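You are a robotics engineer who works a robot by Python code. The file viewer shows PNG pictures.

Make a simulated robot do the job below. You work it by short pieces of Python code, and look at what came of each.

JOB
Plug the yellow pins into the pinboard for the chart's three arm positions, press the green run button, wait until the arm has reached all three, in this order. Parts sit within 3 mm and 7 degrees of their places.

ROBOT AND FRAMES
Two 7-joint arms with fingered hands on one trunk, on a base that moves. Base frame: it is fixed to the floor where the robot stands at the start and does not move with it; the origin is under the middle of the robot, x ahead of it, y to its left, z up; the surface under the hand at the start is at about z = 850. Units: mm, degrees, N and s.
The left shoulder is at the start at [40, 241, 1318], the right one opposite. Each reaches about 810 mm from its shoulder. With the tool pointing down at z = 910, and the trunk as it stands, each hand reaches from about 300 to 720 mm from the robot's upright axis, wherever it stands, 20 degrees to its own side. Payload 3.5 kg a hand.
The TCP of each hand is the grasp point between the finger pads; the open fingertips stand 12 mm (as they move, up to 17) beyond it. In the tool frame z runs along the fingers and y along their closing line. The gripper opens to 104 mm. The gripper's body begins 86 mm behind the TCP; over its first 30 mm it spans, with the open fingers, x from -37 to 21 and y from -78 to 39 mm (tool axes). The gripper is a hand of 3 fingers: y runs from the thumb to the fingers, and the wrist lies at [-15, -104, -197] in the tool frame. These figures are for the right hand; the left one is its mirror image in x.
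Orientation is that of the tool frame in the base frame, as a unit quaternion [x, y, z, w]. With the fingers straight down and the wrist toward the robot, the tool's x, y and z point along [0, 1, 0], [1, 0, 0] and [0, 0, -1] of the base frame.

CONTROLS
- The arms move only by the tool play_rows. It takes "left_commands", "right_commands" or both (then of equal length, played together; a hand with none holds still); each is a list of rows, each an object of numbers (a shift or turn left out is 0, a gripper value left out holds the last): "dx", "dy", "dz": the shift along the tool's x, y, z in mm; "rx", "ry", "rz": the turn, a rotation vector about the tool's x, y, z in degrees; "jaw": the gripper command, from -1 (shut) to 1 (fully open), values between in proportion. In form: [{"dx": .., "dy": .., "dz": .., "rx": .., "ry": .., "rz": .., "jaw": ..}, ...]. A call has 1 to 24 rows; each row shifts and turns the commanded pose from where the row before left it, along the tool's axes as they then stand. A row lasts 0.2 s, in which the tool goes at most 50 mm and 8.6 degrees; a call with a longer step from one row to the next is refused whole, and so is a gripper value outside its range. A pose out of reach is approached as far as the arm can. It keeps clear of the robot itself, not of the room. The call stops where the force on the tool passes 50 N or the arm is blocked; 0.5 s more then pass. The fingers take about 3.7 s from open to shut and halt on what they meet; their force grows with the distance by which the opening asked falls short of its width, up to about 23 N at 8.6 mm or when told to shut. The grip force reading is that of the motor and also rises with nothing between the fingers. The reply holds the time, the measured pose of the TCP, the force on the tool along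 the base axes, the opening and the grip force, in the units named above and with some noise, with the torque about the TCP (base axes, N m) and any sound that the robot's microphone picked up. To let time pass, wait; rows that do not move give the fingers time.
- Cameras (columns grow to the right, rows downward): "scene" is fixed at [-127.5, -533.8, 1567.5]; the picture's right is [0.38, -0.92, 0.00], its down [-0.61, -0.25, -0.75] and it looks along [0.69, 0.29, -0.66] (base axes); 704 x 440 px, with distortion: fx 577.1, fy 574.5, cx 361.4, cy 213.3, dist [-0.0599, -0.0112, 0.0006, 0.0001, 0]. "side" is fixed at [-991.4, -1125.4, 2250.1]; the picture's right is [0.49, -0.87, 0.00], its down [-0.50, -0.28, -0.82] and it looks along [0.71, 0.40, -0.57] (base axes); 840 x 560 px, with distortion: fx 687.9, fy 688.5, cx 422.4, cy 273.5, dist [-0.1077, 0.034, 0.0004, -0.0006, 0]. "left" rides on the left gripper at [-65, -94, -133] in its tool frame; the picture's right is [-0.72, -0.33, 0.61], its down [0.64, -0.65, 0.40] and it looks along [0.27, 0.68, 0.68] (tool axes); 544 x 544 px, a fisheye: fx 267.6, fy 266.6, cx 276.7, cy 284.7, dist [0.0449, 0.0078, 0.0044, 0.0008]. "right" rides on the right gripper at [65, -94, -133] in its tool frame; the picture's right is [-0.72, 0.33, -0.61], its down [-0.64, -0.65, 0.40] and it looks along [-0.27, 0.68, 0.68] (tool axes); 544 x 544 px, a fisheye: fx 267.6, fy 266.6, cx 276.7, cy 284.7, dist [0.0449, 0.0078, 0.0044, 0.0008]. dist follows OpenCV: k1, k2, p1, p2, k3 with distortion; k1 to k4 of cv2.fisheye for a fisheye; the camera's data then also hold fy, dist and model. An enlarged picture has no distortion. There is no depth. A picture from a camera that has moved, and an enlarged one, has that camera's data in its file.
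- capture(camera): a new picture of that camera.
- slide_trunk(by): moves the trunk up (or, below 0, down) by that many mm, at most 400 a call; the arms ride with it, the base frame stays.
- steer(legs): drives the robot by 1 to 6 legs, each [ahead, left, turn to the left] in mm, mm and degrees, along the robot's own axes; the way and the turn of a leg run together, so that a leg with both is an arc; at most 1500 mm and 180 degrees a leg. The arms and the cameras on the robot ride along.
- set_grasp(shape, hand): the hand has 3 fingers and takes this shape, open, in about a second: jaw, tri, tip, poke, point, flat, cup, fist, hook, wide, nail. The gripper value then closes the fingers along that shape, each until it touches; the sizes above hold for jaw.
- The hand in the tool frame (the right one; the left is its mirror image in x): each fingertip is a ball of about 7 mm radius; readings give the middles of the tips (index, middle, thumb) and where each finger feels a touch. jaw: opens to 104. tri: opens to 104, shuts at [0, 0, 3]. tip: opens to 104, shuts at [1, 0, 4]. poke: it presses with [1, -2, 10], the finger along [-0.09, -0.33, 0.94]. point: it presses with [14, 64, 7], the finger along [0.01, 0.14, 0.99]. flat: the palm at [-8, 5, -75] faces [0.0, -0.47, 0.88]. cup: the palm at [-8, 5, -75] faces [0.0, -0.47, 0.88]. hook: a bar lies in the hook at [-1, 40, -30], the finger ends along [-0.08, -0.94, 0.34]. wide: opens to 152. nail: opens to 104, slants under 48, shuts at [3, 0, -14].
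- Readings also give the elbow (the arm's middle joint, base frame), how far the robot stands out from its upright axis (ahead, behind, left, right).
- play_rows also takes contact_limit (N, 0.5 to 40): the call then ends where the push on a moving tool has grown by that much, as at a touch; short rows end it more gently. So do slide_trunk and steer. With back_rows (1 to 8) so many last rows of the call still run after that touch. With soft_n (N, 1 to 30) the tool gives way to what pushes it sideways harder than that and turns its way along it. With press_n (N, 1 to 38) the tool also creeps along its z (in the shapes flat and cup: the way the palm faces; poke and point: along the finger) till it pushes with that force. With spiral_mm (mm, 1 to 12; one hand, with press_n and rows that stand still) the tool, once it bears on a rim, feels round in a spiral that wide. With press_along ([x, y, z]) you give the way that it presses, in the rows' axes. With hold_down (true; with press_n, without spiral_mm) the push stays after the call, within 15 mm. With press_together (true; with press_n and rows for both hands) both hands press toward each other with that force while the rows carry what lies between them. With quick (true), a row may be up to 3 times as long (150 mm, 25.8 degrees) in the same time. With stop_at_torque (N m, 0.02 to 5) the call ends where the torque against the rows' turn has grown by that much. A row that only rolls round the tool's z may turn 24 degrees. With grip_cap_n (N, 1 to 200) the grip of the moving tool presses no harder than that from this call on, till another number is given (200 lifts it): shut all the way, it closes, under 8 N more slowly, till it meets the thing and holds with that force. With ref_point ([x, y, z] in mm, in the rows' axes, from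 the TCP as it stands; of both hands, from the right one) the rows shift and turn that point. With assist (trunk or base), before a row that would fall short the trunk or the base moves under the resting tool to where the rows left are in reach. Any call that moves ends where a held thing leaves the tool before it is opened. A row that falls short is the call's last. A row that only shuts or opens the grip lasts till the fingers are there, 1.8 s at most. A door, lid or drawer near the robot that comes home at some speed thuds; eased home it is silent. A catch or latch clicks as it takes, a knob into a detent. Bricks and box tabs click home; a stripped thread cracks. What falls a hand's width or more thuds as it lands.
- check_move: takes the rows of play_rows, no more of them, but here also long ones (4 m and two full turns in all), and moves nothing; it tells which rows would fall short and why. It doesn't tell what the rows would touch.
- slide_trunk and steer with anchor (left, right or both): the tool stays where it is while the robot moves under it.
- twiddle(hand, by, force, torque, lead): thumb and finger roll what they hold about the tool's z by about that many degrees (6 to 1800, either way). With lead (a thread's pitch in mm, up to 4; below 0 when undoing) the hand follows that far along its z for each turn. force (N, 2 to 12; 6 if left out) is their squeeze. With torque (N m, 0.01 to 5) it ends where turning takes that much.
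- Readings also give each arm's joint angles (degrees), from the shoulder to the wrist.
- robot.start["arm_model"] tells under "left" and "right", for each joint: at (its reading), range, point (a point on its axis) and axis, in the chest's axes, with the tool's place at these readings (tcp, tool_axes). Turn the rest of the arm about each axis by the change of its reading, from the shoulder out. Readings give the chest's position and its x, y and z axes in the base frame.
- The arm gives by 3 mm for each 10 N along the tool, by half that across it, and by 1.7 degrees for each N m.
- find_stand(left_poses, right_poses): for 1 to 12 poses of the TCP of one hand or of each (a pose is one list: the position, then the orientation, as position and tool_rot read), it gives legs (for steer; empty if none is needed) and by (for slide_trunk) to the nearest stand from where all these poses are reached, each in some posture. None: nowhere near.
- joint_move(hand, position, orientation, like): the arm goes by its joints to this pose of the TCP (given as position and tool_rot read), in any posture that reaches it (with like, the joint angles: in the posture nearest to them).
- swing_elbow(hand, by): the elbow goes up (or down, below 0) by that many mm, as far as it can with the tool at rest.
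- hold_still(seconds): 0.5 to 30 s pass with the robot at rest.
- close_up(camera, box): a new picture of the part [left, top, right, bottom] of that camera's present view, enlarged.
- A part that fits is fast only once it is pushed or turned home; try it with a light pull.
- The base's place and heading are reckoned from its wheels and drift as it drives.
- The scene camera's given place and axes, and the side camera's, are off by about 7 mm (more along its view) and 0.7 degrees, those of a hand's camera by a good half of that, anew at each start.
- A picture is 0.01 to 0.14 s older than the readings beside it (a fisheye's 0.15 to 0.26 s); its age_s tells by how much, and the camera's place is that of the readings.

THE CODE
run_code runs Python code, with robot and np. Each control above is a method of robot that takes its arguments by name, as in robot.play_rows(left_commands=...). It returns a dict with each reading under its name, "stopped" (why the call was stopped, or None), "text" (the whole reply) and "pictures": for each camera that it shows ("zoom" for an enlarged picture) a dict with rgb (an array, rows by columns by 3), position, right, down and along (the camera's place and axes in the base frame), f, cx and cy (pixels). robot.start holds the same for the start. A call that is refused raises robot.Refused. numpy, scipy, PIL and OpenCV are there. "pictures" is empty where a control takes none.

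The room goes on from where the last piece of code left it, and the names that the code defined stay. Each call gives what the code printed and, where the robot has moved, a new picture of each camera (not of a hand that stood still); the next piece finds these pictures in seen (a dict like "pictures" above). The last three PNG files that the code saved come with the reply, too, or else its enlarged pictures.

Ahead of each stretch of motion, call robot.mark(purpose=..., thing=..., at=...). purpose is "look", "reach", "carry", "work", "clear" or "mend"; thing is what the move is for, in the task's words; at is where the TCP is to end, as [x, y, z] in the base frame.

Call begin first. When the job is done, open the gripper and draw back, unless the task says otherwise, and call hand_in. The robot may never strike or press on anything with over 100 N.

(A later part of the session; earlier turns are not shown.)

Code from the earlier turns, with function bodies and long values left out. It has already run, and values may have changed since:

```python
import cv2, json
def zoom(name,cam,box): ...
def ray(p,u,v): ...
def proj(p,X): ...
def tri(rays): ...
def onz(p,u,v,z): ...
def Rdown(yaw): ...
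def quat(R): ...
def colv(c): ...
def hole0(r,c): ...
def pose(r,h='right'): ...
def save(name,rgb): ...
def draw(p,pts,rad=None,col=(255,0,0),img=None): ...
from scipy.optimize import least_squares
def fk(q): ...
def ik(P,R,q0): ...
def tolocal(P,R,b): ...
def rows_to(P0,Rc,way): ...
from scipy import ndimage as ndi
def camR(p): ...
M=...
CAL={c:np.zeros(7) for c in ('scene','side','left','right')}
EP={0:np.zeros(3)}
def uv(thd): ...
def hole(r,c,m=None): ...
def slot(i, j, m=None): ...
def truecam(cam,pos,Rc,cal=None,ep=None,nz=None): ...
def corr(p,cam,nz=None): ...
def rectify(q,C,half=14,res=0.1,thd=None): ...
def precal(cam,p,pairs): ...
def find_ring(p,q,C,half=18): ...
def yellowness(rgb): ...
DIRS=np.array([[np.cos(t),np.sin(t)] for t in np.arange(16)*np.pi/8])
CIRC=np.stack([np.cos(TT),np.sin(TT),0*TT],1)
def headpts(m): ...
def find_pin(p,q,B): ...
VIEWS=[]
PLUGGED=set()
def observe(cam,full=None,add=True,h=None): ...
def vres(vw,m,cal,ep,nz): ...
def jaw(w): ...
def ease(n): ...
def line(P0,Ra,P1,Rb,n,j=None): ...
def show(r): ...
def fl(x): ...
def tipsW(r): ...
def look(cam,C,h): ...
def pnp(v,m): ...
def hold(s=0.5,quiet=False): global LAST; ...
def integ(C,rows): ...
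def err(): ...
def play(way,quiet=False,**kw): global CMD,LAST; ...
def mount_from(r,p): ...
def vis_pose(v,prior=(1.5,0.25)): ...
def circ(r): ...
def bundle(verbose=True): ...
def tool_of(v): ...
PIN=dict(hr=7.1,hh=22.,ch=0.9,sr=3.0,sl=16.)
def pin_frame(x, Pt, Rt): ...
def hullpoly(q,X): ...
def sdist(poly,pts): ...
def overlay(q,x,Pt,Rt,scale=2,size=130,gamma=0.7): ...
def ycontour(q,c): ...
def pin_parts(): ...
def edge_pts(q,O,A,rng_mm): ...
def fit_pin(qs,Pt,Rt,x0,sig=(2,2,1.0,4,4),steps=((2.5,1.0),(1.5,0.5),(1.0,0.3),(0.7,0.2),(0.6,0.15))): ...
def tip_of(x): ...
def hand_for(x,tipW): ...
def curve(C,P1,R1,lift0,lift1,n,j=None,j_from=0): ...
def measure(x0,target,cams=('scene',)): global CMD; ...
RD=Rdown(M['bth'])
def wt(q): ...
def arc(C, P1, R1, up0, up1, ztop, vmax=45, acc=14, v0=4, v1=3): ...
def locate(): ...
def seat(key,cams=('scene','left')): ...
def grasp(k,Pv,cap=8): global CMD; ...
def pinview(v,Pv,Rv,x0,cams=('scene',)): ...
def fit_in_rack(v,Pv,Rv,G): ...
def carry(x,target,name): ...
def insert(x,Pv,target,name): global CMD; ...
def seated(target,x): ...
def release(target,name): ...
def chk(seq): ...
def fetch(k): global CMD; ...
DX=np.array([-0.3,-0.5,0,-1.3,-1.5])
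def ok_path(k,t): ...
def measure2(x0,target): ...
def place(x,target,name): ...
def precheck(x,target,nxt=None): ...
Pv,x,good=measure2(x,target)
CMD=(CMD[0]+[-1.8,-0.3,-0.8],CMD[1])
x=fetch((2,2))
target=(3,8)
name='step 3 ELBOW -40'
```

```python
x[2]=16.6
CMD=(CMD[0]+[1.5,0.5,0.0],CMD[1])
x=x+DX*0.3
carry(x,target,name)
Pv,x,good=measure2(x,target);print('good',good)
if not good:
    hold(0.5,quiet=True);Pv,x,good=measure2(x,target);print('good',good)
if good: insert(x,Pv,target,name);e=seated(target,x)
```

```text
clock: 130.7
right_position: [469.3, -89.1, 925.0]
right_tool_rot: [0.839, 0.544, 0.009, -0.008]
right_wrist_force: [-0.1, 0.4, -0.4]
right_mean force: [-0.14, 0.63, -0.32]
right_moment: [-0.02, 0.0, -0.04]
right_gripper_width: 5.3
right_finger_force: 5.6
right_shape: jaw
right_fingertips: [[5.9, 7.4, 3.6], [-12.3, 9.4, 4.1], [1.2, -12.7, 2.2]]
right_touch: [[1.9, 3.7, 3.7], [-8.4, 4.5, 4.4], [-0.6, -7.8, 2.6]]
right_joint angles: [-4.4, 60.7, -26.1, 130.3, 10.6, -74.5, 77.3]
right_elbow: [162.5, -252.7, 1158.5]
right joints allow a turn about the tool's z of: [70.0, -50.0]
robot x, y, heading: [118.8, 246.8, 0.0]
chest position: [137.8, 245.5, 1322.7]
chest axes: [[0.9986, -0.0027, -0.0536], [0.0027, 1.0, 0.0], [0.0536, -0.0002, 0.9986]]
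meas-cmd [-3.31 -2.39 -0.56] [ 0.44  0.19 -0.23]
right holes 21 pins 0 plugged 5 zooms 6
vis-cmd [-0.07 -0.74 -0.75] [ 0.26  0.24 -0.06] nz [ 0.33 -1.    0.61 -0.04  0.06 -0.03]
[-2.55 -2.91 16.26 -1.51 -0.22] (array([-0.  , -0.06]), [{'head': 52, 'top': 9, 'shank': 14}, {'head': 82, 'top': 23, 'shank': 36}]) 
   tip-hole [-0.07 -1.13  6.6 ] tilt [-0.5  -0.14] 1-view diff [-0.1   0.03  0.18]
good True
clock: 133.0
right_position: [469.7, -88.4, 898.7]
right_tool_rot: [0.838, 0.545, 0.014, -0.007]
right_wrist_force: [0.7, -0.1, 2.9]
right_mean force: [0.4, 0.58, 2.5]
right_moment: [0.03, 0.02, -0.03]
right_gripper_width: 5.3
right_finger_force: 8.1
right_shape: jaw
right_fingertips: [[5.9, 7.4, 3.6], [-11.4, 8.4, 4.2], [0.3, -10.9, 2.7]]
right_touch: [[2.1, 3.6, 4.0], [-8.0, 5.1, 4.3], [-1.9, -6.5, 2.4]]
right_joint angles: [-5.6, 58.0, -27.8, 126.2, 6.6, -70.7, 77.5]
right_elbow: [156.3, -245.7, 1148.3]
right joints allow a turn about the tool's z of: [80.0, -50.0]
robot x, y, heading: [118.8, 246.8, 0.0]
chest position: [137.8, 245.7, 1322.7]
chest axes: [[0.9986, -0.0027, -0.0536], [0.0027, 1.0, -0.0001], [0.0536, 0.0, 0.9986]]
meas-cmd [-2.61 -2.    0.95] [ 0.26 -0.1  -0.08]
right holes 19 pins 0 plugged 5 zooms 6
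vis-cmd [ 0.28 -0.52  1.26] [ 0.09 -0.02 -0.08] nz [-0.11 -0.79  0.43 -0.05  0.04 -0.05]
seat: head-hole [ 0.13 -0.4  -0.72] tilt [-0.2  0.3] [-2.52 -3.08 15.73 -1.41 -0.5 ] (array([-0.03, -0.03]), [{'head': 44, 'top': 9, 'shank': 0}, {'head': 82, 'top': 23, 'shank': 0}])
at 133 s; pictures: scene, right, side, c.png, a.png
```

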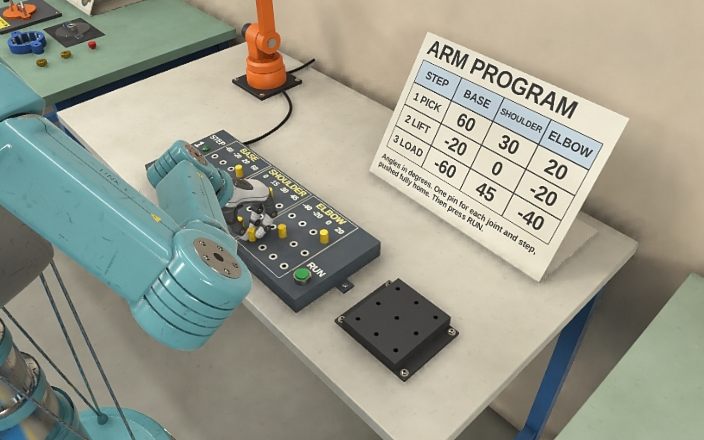

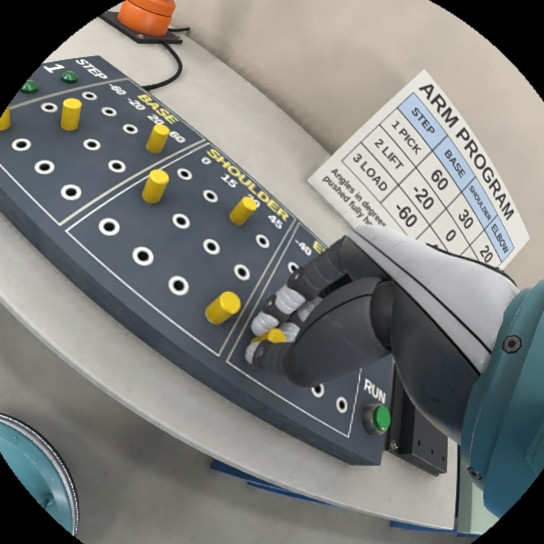

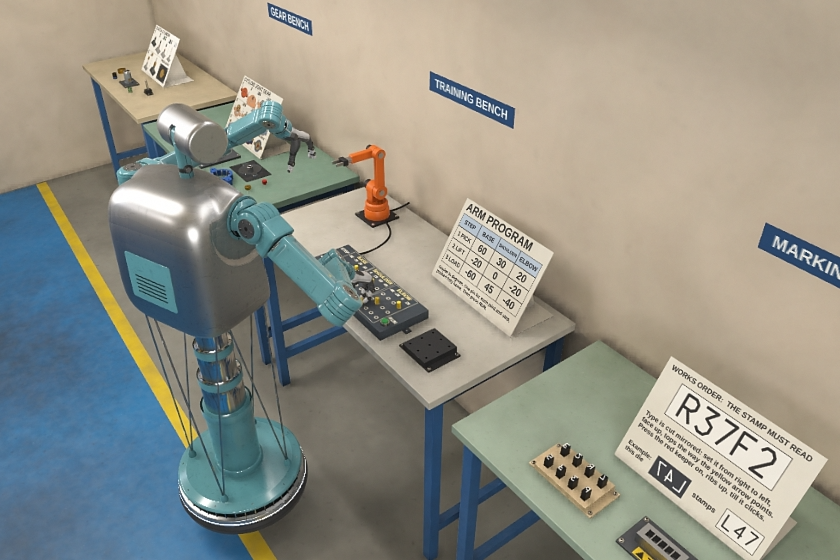

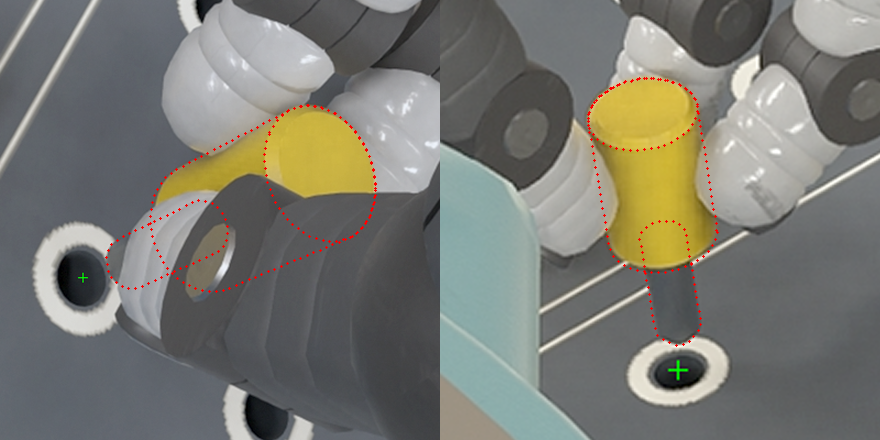

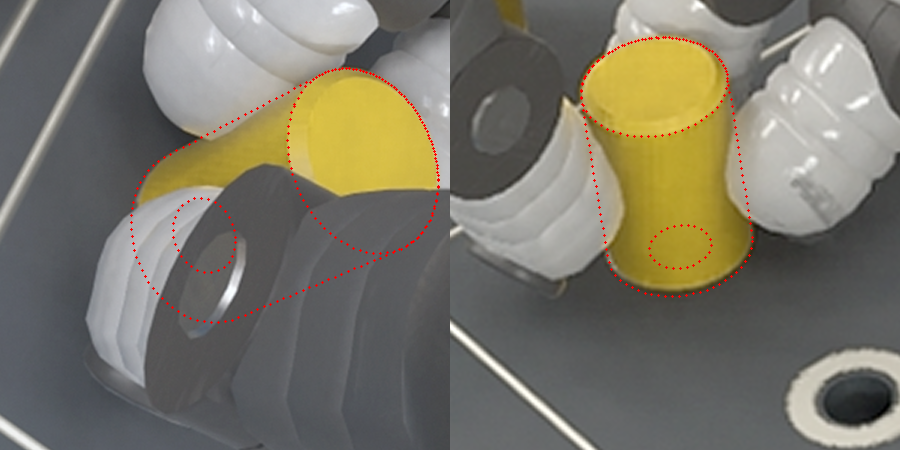

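```python
release(target,name)
B0=np.array([418,-210,897.]);obs=[]
def green_sup(p,q):
    f=p['rgb'].astype(float);gm=ndi.binary_fill_holes(ndi.binary_opening(f[...,1]-np.maximum(f[...,0],f[...,2])>22));lab,n=ndi.label(gm)
    w=np.round(proj(q,B0)[0]).astype(int)
    if not(0<=w[0]<gm.shape[1] and 0<=w[1]<gm.shape[0]) or lab[w[1],w[0]]==0: return
    vv,uu=np.nonzero(lab==lab[w[1],w[0]])
    if uu.min()<1 or vv.min()<1 or uu.max()>gm.shape[1]-2 or vv.max()>gm.shape[0]-2: return
    obs.append((q,(np.stack([uu,vv],1)@DIRS.T).max(0)))
for vw in VIEWS:
    for p in vw['zs']:
        EPOCH=vw['ep'];green_sup(p,corr(p,vw['cam'],vw.get('nz')))
EPOCH=1
def f(b):
    X=np.vstack([b[:3]+CIRC*b[3],b[:3]+CIRC*b[3]-[0,0,b[4]]])
    return np.concatenate([((proj(q,X)@DIRS.T).max(0)-s)*((B0-q['position'])@q['along'])/q['f'] for q,s in obs])
s=least_squares(f,np.r_[B0,10,3],loss='soft_l1',f_scale=0.3);print(len(obs),s.x,np.sqrt(np.mean(s.fun**2)))
BTN=s.x[:3]
assert np.linalg.norm(BTN-B0)<6
tgt=BTN-RD@np.array([1,-2,10.])
way=arc(CMD,tgt+[0,0,28],RD,22,2,950);way+=[way[-1]]
c=robot.check_move(right_commands=rows_to(*CMD,way))['text'];assert c.startswith('every row'),c
robot.mark(purpose='reach',thing='green run button',at=fl(tgt))
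play(way,quiet=True)
LAST=robot.set_grasp(shape='poke',hand='right');show(LAST);err()
```

```text
released 134.4 25.9 None [0.3, -0.4, 0.5] None
7 [ 418.8 -210.3  897.3   10.9    3.7] 0.35115595236370917
clock: 138.3
right_position: [417.2, -214.7, 934.5]
right_tool_rot: [0.84, 0.543, 0.003, -0.002]
right_wrist_force: [0.6, -0.6, 1.4]
right_moment: [0.02, -0.02, -0.02]
right_gripper_width: 0.3
right_finger_force: 0.0
right_shape: poke
right_fingertips: [[1.5, 7.6, 4.7], [-10.6, -3.4, -44.6], [11.5, 0.9, -39.7]]
right_joint angles: [-20.5, 104.4, -35.0, 126.7, -1.3, -42.7, 123.2]
right_elbow: [204.5, -291.3, 1364.0]
robot x, y, heading: [118.8, 246.8, 0.0]
chest position: [137.8, 245.5, 1322.6]
chest axes: [[0.9986, -0.0027, -0.0537], [0.0027, 1.0, 0.0], [0.0537, -0.0001, 0.9986]]
meas-cmd [-3.01 -2.63 -0.79] [ 0.38 -0.16 -0.39]
at 138 s; pictures: scene, right, side
```

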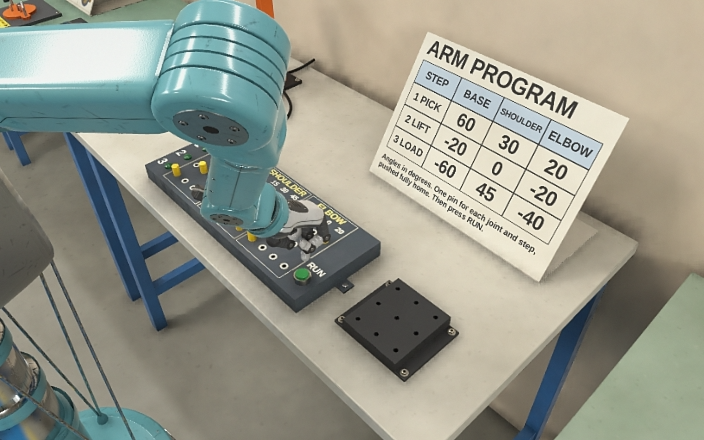

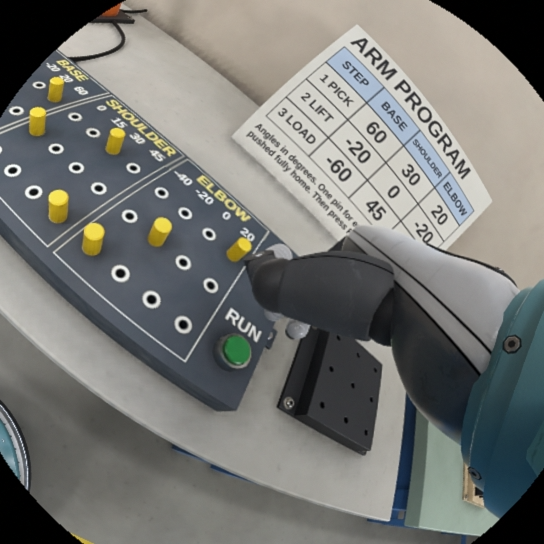

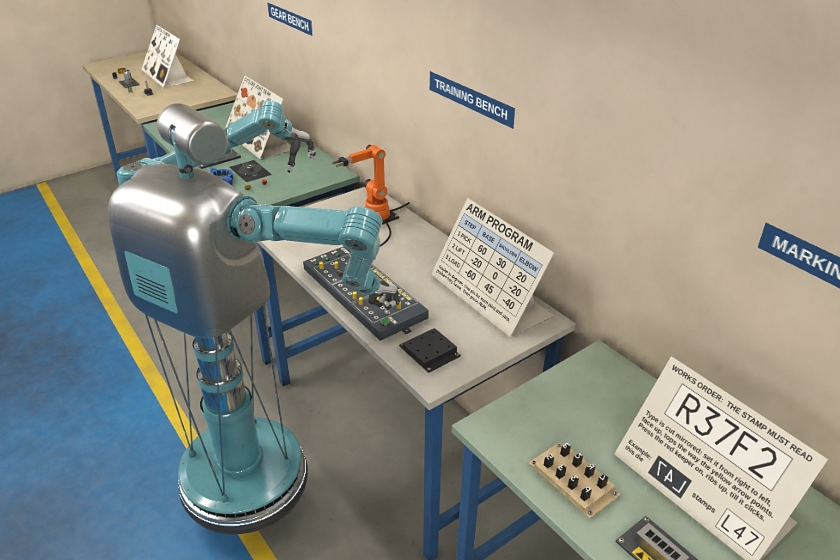

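```python
hold(0.5,quiet=True);print(LAST['right_fingertips'],LAST['left_position'])
v,Pv,Rv=locate()
vl=observe('left',add=False)
f=lambda x: np.r_[vres(vl,M,CAL['left'],EP[1],x),x[:3]/1.5,x[3:]/0.25];vl['nz']=least_squares(f,np.zeros(6),loss='soft_l1').x
def seat_all(v,vl):
    keep=dict(PIN);PIN.update(sl=0.2,tl=0.1)
    try:
        for key in sorted(PLUGGED):
            qs=[]
            for cam,nz in(('right',v['nz']),('scene',None),('left',vl['nz']),('side',None)):
                try: p,_=look(cam,hole(*key)+[0,0,10],45 if cam in('left','right') else 37)
                except Exception as ex: continue
                q=corr(p,cam,nz);w=proj(q,hole(*key)+[0,0,10])[0]
                if 20<w[0]<p['rgb'].shape[1]-20 and 20<w[1]<p['rgb'].shape[0]-20 and yellowness(p['rgb'])[int(w[1]),int(w[0])]>0.4: q['name']=cam;qs.append(q)
            if not qs: print(key,'not seen');continue
            res=fit_pin(qs,hole(*key),RD,[0,0,0.7,0,0],sig=(0.7,0.7,2,4,4),steps=((2,0.8),(1.2,0.4),(0.7,0.2),(0.6,0.15)))
            print(key,'offset, depth, tilts',res[0],[(q['name'],e['head']) for q,e in zip(qs,res[3])])
    finally: PIN.update(keep)
seat_all(v,vl)
L=robot.capture(camera='left')['pictures']['left'];D=robot.capture(camera='side')['pictures']['side']
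for a,b,n in(((263,186),(379,153),'elbow'),((249,240),(347,160),'wrist')):
    print(n,tri([ray(corr(L,'left'),*a),ray(corr(D,'side'),*b)]))
Rr=robot.capture(camera='right')['pictures']['right']
C=hole(2,6)
a=rectify(corr(robot.close_up(camera='left',box=[380,250,544,414])['pictures']['zoom'],'left',vl['nz']),C,half=240,res=0.4)[0][330:820]
b=rectify(corr(Rr,'right',v['nz']),C,half=240,res=0.4)[0][330:820]
save('a.png',np.vstack([a,b]))
p,q=look('scene',BTN+[0,0,20],40);save('b.png',draw(q,[Pv+Rv@np.array(LAST['right_fingertips'][0]),BTN],7))
```

```text
[[1.9, 1.0, 1.8], [-9.3, -2.9, -47.6], [5.9, -3.2, -40.5]] [589.8, 203.5, 1267.3]
right holes 18 pins 0 plugged 7 zooms 5
vis-cmd [ 0.08 -1.13 -0.89] [ 0.35 -0.04 -0.32] nz [ 0.03 -0.92  0.24 -0.02 -0.01  0.04]
left holes 15 pins 0 plugged 5 zooms 2
(1, 3) offset, depth, tilts [-0.2  0.4  0.7  0.3  0.5] [('right', 177), ('left', 109)]
(1, 6) offset, depth, tilts [-0.1  0.5  0.6 -0.3  0.6] [('right', 143), ('left', 127)]
(1, 11) offset, depth, tilts [-0.4 -0.2  0.1 -0.2  1.8] [('right', 117), ('side', 88)]
(2, 1) offset, depth, tilts [-0.2 -0.3  0.5  0.6  0.4] [('scene', 120), ('left', 101), ('side', 118)]
(2, 4) offset, depth, tilts [ 0.1 -0.3  0.6  0.4  0.5] [('right', 172), ('left', 114)]
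(2, 9) offset, depth, tilts [0.2 0.2 0.7 0.3 1.3] [('right', 119), ('side', 24)]
(3, 0) offset, depth, tilts [-0.2 -0.3  0.7  0.4  0.1] [('scene', 121), ('left', 99), ('side', 119)]
(3, 7) offset, depth, tilts [0.2 1.  1.  1.  0.9] [('right', 138), ('side', 117)]
(3, 8) offset, depth, tilts [-0.2  0.6  0.6  0.7  0.9] [('right', 123), ('scene', 61), ('side', 117)]
elbow (array([1003.3,  171.9, 1142.2]), [0.0766644475998001, 0.07666444759974239])
wrist (array([ 914. ,  257.7, 1129. ]), [1.0207405341050753, 1.020740534104998])
at 139 s; pictures: scene, side, a.png, b.png
```

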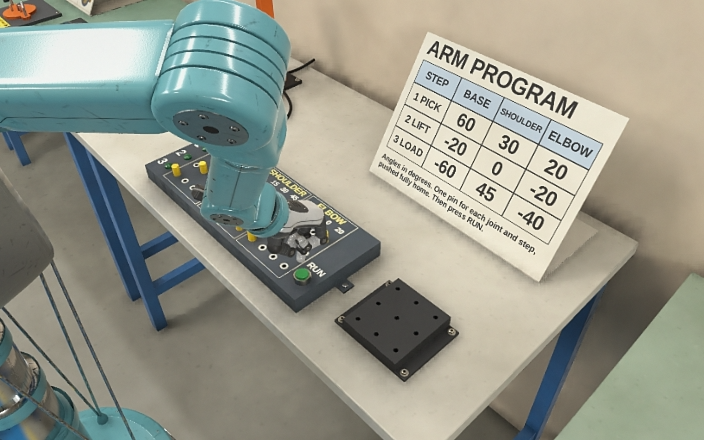

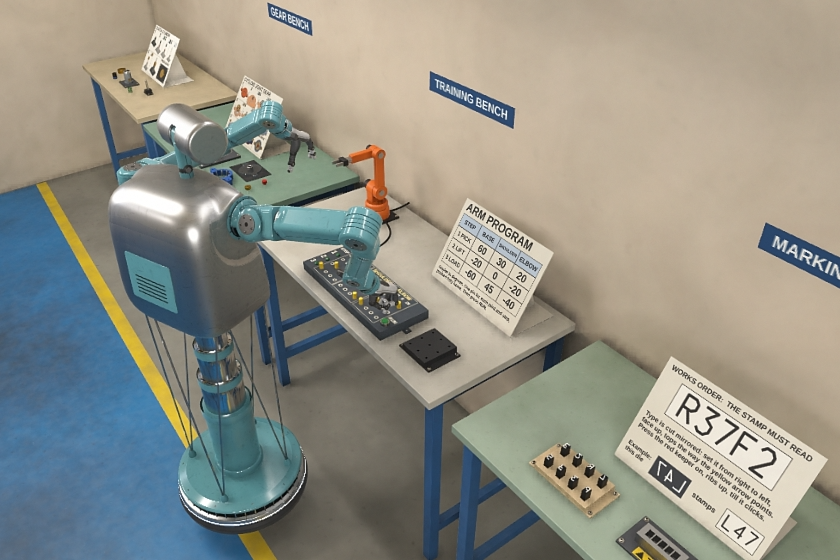

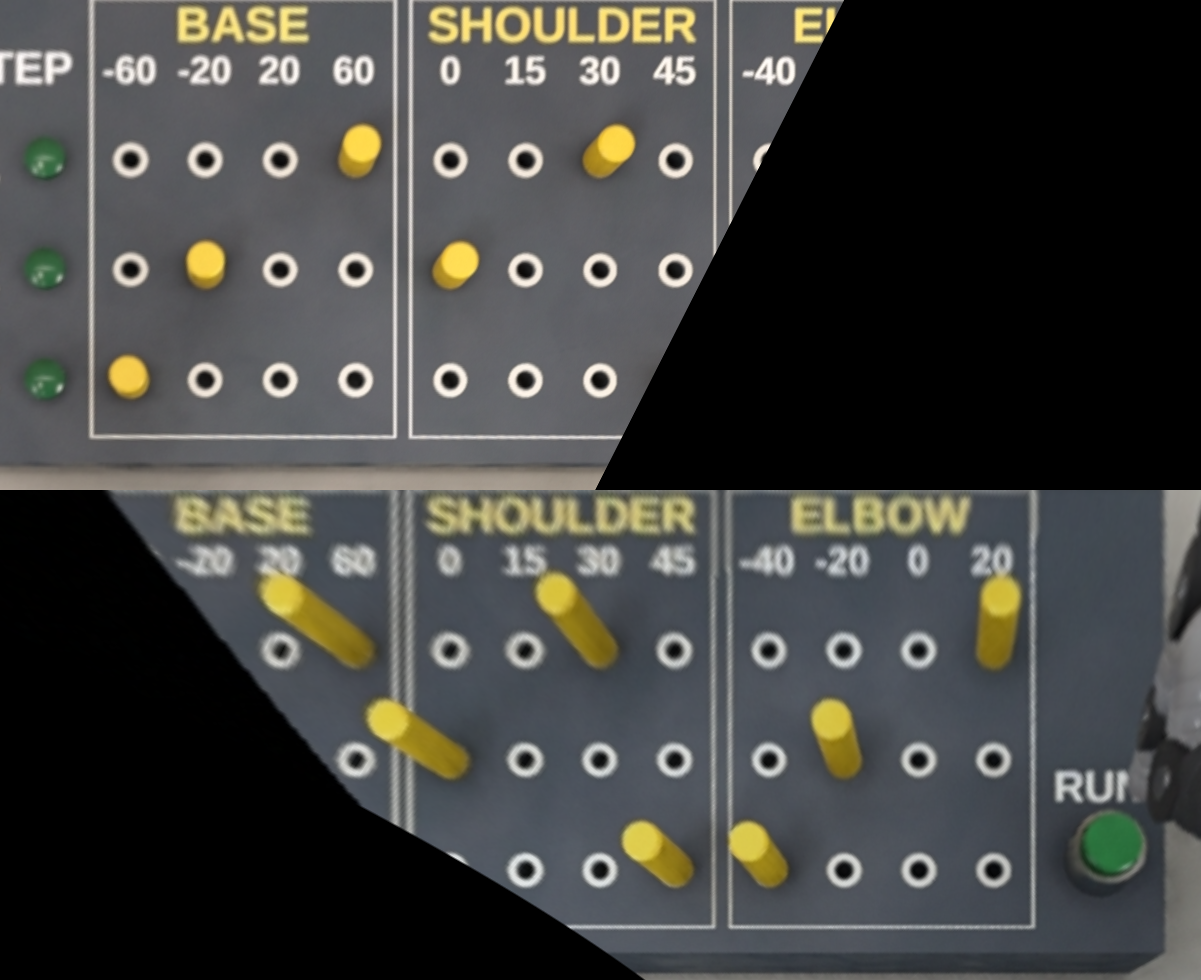

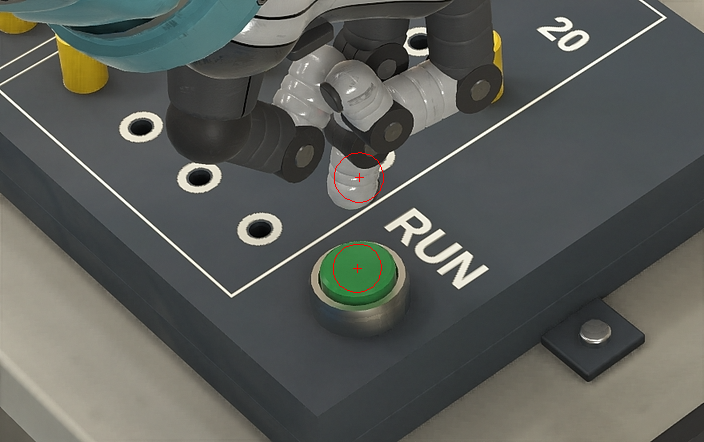

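```python
CMD=(Pv,CMD[1])
robot.mark(purpose='work',thing='green run button',at=fl(tgt-[0,0,4]))
way=[(tgt+[0,0,h],RD) for h in (18,8,3,0,-2.5,-5,-7.5,-10,-12)]
way+=[(tgt+[0,0,-12+h],RD) for h in (8,24,44,56)]
print(robot.check_move(right_commands=rows_to(*CMD,way))['text'])
r=play(way,contact_limit=10,back_rows=4)
print(r['stopped'])
FR=[]
def snap():
    a=robot.close_up(camera='side',box=[310,125,440,235])['pictures']['zoom']['rgb'];b=robot.close_up(camera='left',box=[385,300,485,410])['pictures']['zoom']['rgb'];c=robot.close_up(camera='left',box=[210,150,400,340])['pictures']['zoom']['rgb']
    im=np.hstack([cv2.resize(a,(360,240),interpolation=cv2.INTER_AREA),cv2.resize(c,(240,240),interpolation=cv2.INTER_AREA),cv2.resize(b,(240,240),interpolation=cv2.INTER_AREA)])
    cv2.putText(im,str(LAST['clock']),(5,20),0,0.7,(255,0,0),2);FR.append(im)
snap();save('a.png',np.vstack(FR))
```

```text
every row is in reach
right fingertips at the last pose, as now bent (base frame): [[418.0, -212.0, 949.0], [410.0, -221.0, 999.0], [416.0, -207.0, 993.0]]
clock: 142.6
right_position: [417.1, -212.0, 961.9]
right_tool_rot: [0.84, 0.543, 0.003, -0.002]
right_wrist_force: [0.2, -0.2, 0.2]
right_moment: [0.04, 0.01, -0.01]
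right_gripper_width: 0.3
right_finger_force: 0.2
right_shape: poke
right_fingertips: [[1.9, 1.0, 1.8], [-9.3, -4.2, -47.1], [5.9, -3.2, -40.5]]
right_joint angles: [-16.0, 110.6, -38.6, 130.7, 0.0, -41.9, 126.3]
right_elbow: [208.4, -284.9, 1399.6]
right joints allow a turn about the tool's z of: [110.0, -360.0]
a touch in row 8; it went on from row 10
robot x, y, heading: [118.8, 246.8, 0.0]
chest position: [137.8, 245.6, 1322.6]
chest axes: [[0.9986, -0.0027, -0.0537], [0.0027, 1.0, -0.0001], [0.0537, 0.0, 0.9986]]
heard: click
meas-cmd [-3.11  0.07 10.61] [ 0.38 -0.16 -0.39]
None
at 143 s; pictures: scene, right, side, a.png
```

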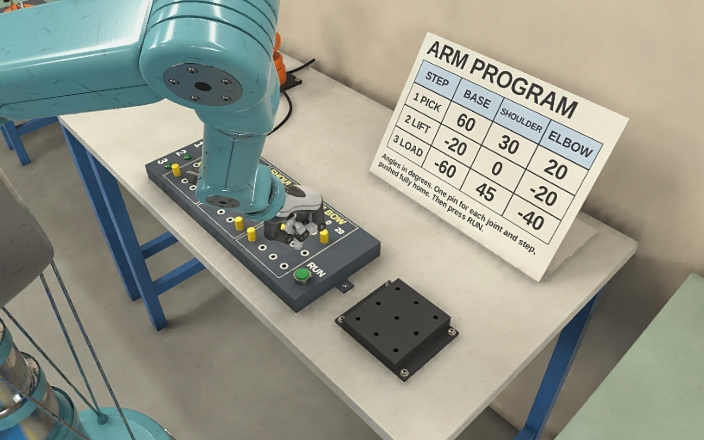

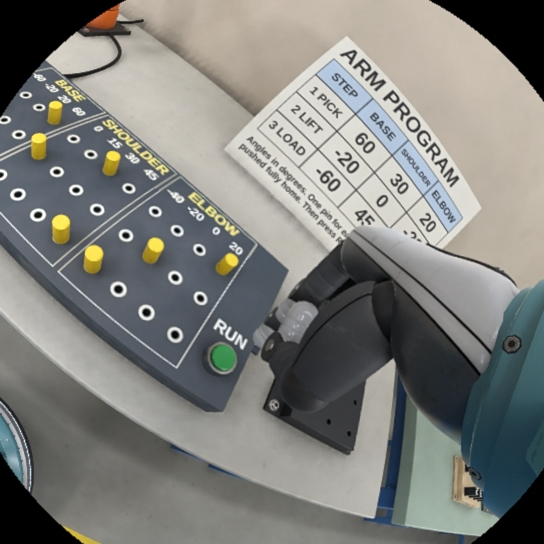

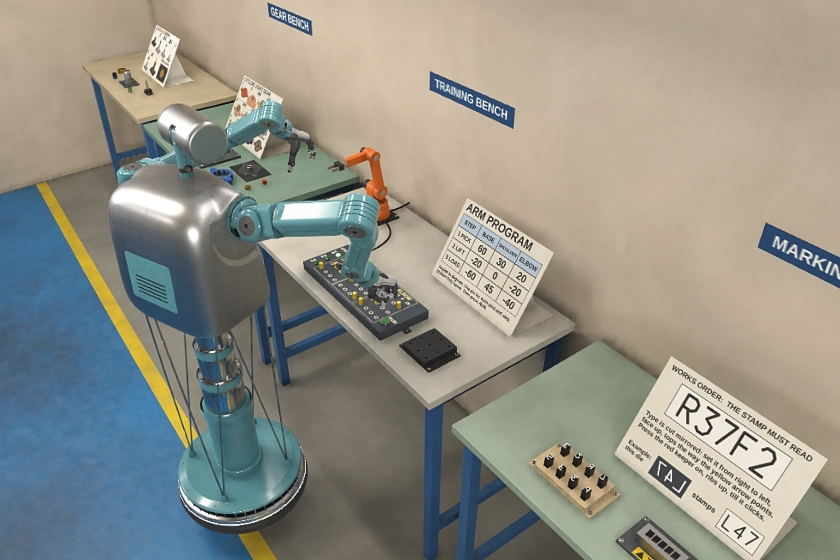

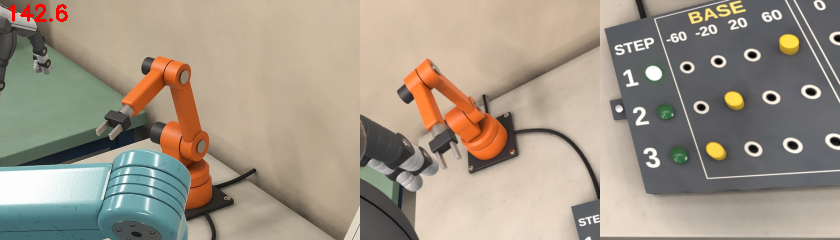

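```python
FR=[]
for i in range(8):
    hold(1.0,quiet=True);snap();print(LAST['clock'],LAST.get('heard'))
save('a.png',np.hstack([np.vstack(FR[:4]),np.vstack(FR[4:])]))
```

```text
144.3 None
145.5 None
146.9 None
147.9 None
148.9 None
149.9 None
150.9 None
151.9 None
at 152 s; pictures: scene, side, a.png
```

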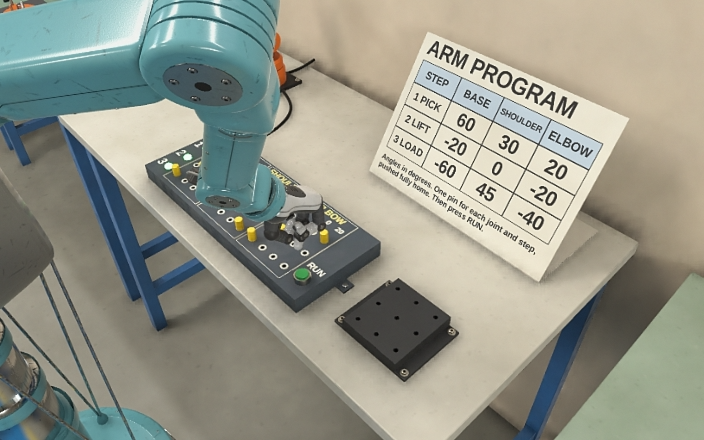

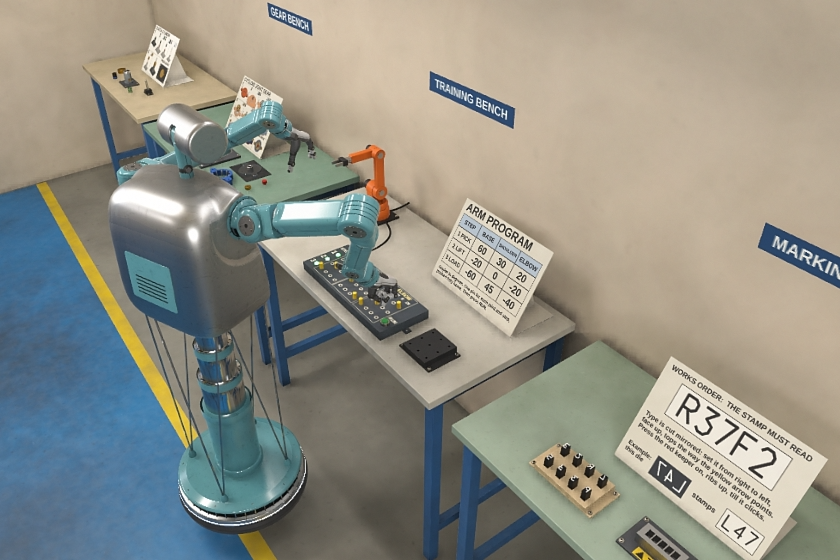

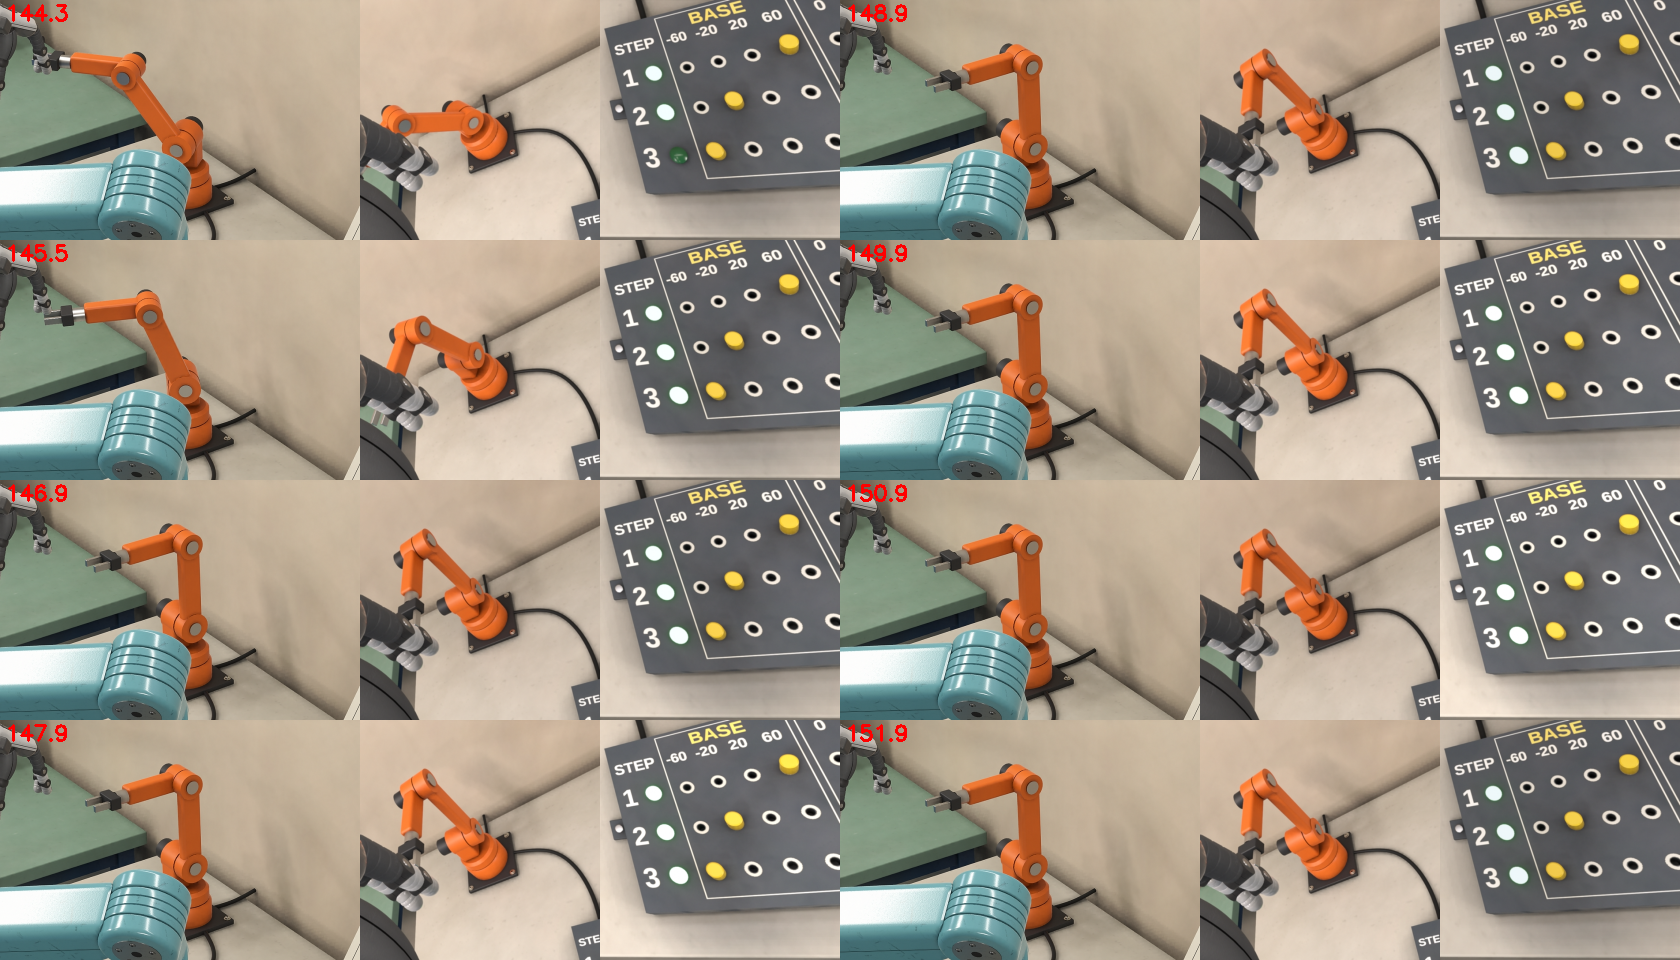

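```python
CMD=(pose(LAST)[0]+[3,1.5,0],RD)
end=np.array([385,-295,1050.])
way=line(*CMD,end,RD,6)
c=robot.check_move(right_commands=rows_to(*CMD,way))['text'];print(c);assert c.startswith('every row')
robot.mark(purpose='clear',thing='pinboard',at=fl(end))
play(way,quiet=True)
LAST=robot.set_grasp(shape='jaw',hand='right')
hold(0.5)
print(LAST['left_wrist_force'],LAST['left_position'])
v,Pv,Rv=locate();vl=observe('left',add=False)
f=lambda x: np.r_[vres(vl,M,CAL['left'],EP[1],x),x[:3]/1.5,x[3:]/0.25];vl['nz']=least_squares(f,np.zeros(6),loss='soft_l1').x
seat_all(v,vl)
save('a.png',robot.close_up(camera='side',box=[290,190,560,380])['pictures']['zoom']['rgb'])
```

```text
every row is in reach
right fingertips at the last pose, as now bent (base frame): [[382.0, -296.0, 1046.0], [374.0, -305.0, 1096.0], [381.0, -292.0, 1090.0]]
clock: 154.9
right_position: [381.5, -297.7, 1050.9]
right_tool_rot: [0.84, 0.543, 0.003, -0.002]
right_wrist_force: [-0.1, -0.5, -0.6]
right_mean force: [-0.13, -0.21, 0.04]
right_moment: [0.01, 0.03, 0.0]
right_gripper_width: 103.2
right_finger_force: 0.1
right_shape: jaw
right_fingertips: [[6.3, 57.6, 3.3], [-10.9, 59.2, 4.3], [0.6, -60.5, 2.0]]
right_joint angles: [9.2, 129.9, -64.7, 127.4, -14.7, -16.5, 141.4]
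right_elbow: [147.5, -244.0, 1496.0]
robot x, y, heading: [118.8, 246.8, 0.0]
chest position: [137.8, 245.5, 1322.6]
chest axes: [[0.9986, -0.0027, -0.0537], [0.0027, 1.0, 0.0], [0.0537, -0.0001, 0.9986]]
[-0.2, 0.7, -0.2] [589.8, 203.5, 1267.3]
right holes 15 pins 0 plugged 5 zooms 4
vis-cmd [-0.9  -0.28  0.09] [ 0.37 -0.04 -0.3 ] nz [-0.4  -0.02  0.39  0.02  0.03  0.02]
left holes 15 pins 0 plugged 5 zooms 2
(1, 3) offset, depth, tilts [0.4 0.6 0.2 2.  1.2] [('right', 182), ('left', 80), ('side', 118)]
(1, 6) offset, depth, tilts [0.4 0.7 0.4 1.3 1.1] [('right', 147), ('scene', 94), ('left', 109), ('side', 117)]
(1, 11) offset, depth, tilts [-0.2 -0.2  0.5  0.6  0.7] [('right', 115), ('scene', 115), ('side', 117)]
(2, 1) offset, depth, tilts [-0.2 -0.3  0.5  0.7  0.3] [('scene', 120), ('left', 102), ('side', 118)]
(2, 4) offset, depth, tilts [ 0.3 -0.4  0.5  0.7  0.2] [('right', 177), ('scene', 118), ('left', 114), ('side', 118)]
(2, 9) offset, depth, tilts [ 0.2 -0.   0.5  0.9  0.9] [('right', 124), ('scene', 115), ('side', 117)]
(3, 0) offset, depth, tilts [-0.2 -0.3  0.7  0.4  0. ] [('scene', 121), ('left', 99), ('side', 119)]
(3, 7) offset, depth, tilts [0.2 0.7 0.8 1.3 0.7] [('right', 152), ('scene', 116), ('side', 117)]
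(3, 8) offset, depth, tilts [-0.1  0.5  0.5  1.1  0.6] [('right', 137), ('scene', 116), ('side', 117)]
at 155 s; pictures: scene, right, side, a.png
```

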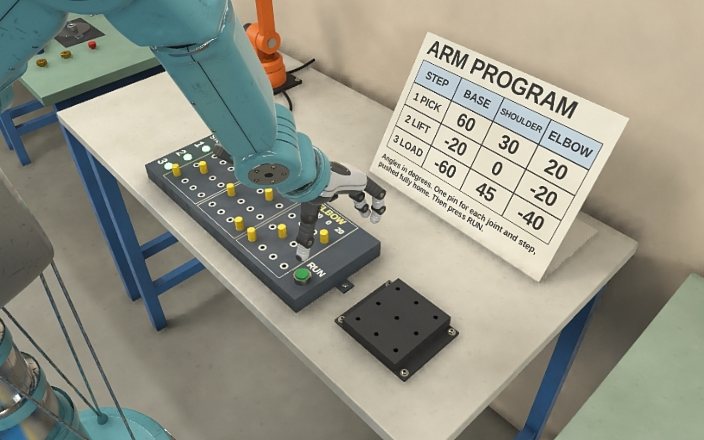

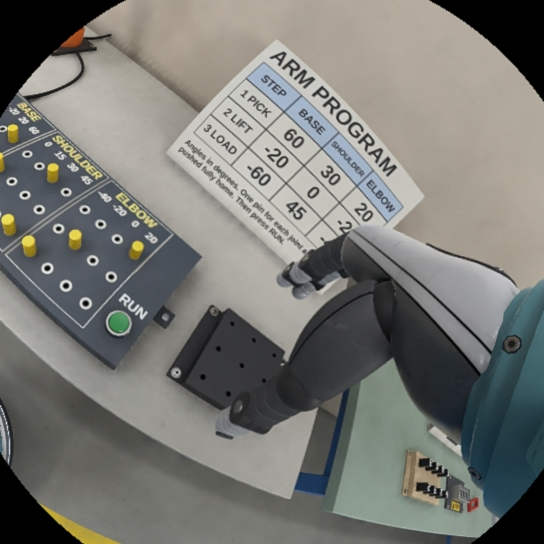

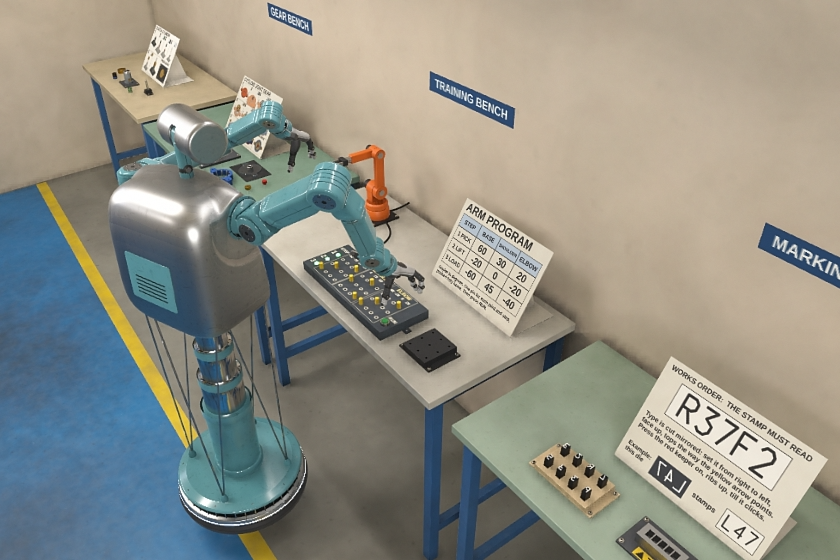

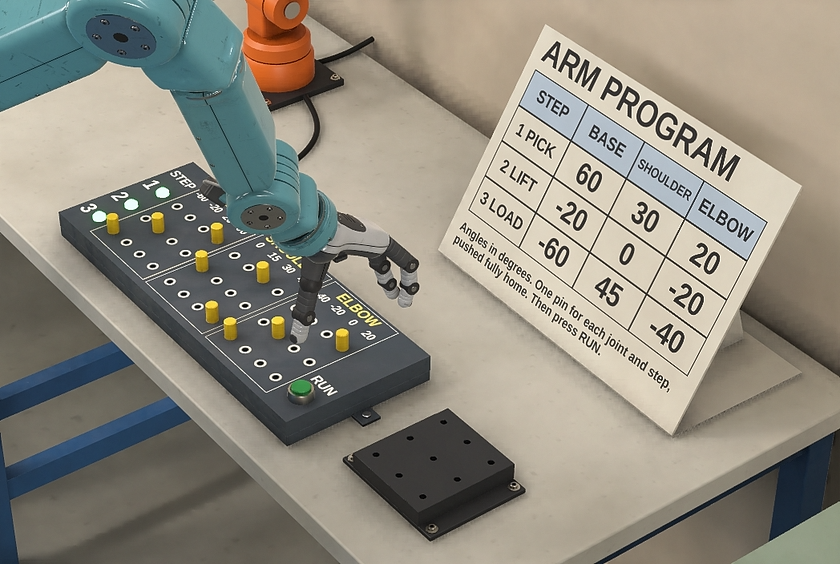

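Request:
hand_in()

```text
Handed in.
```

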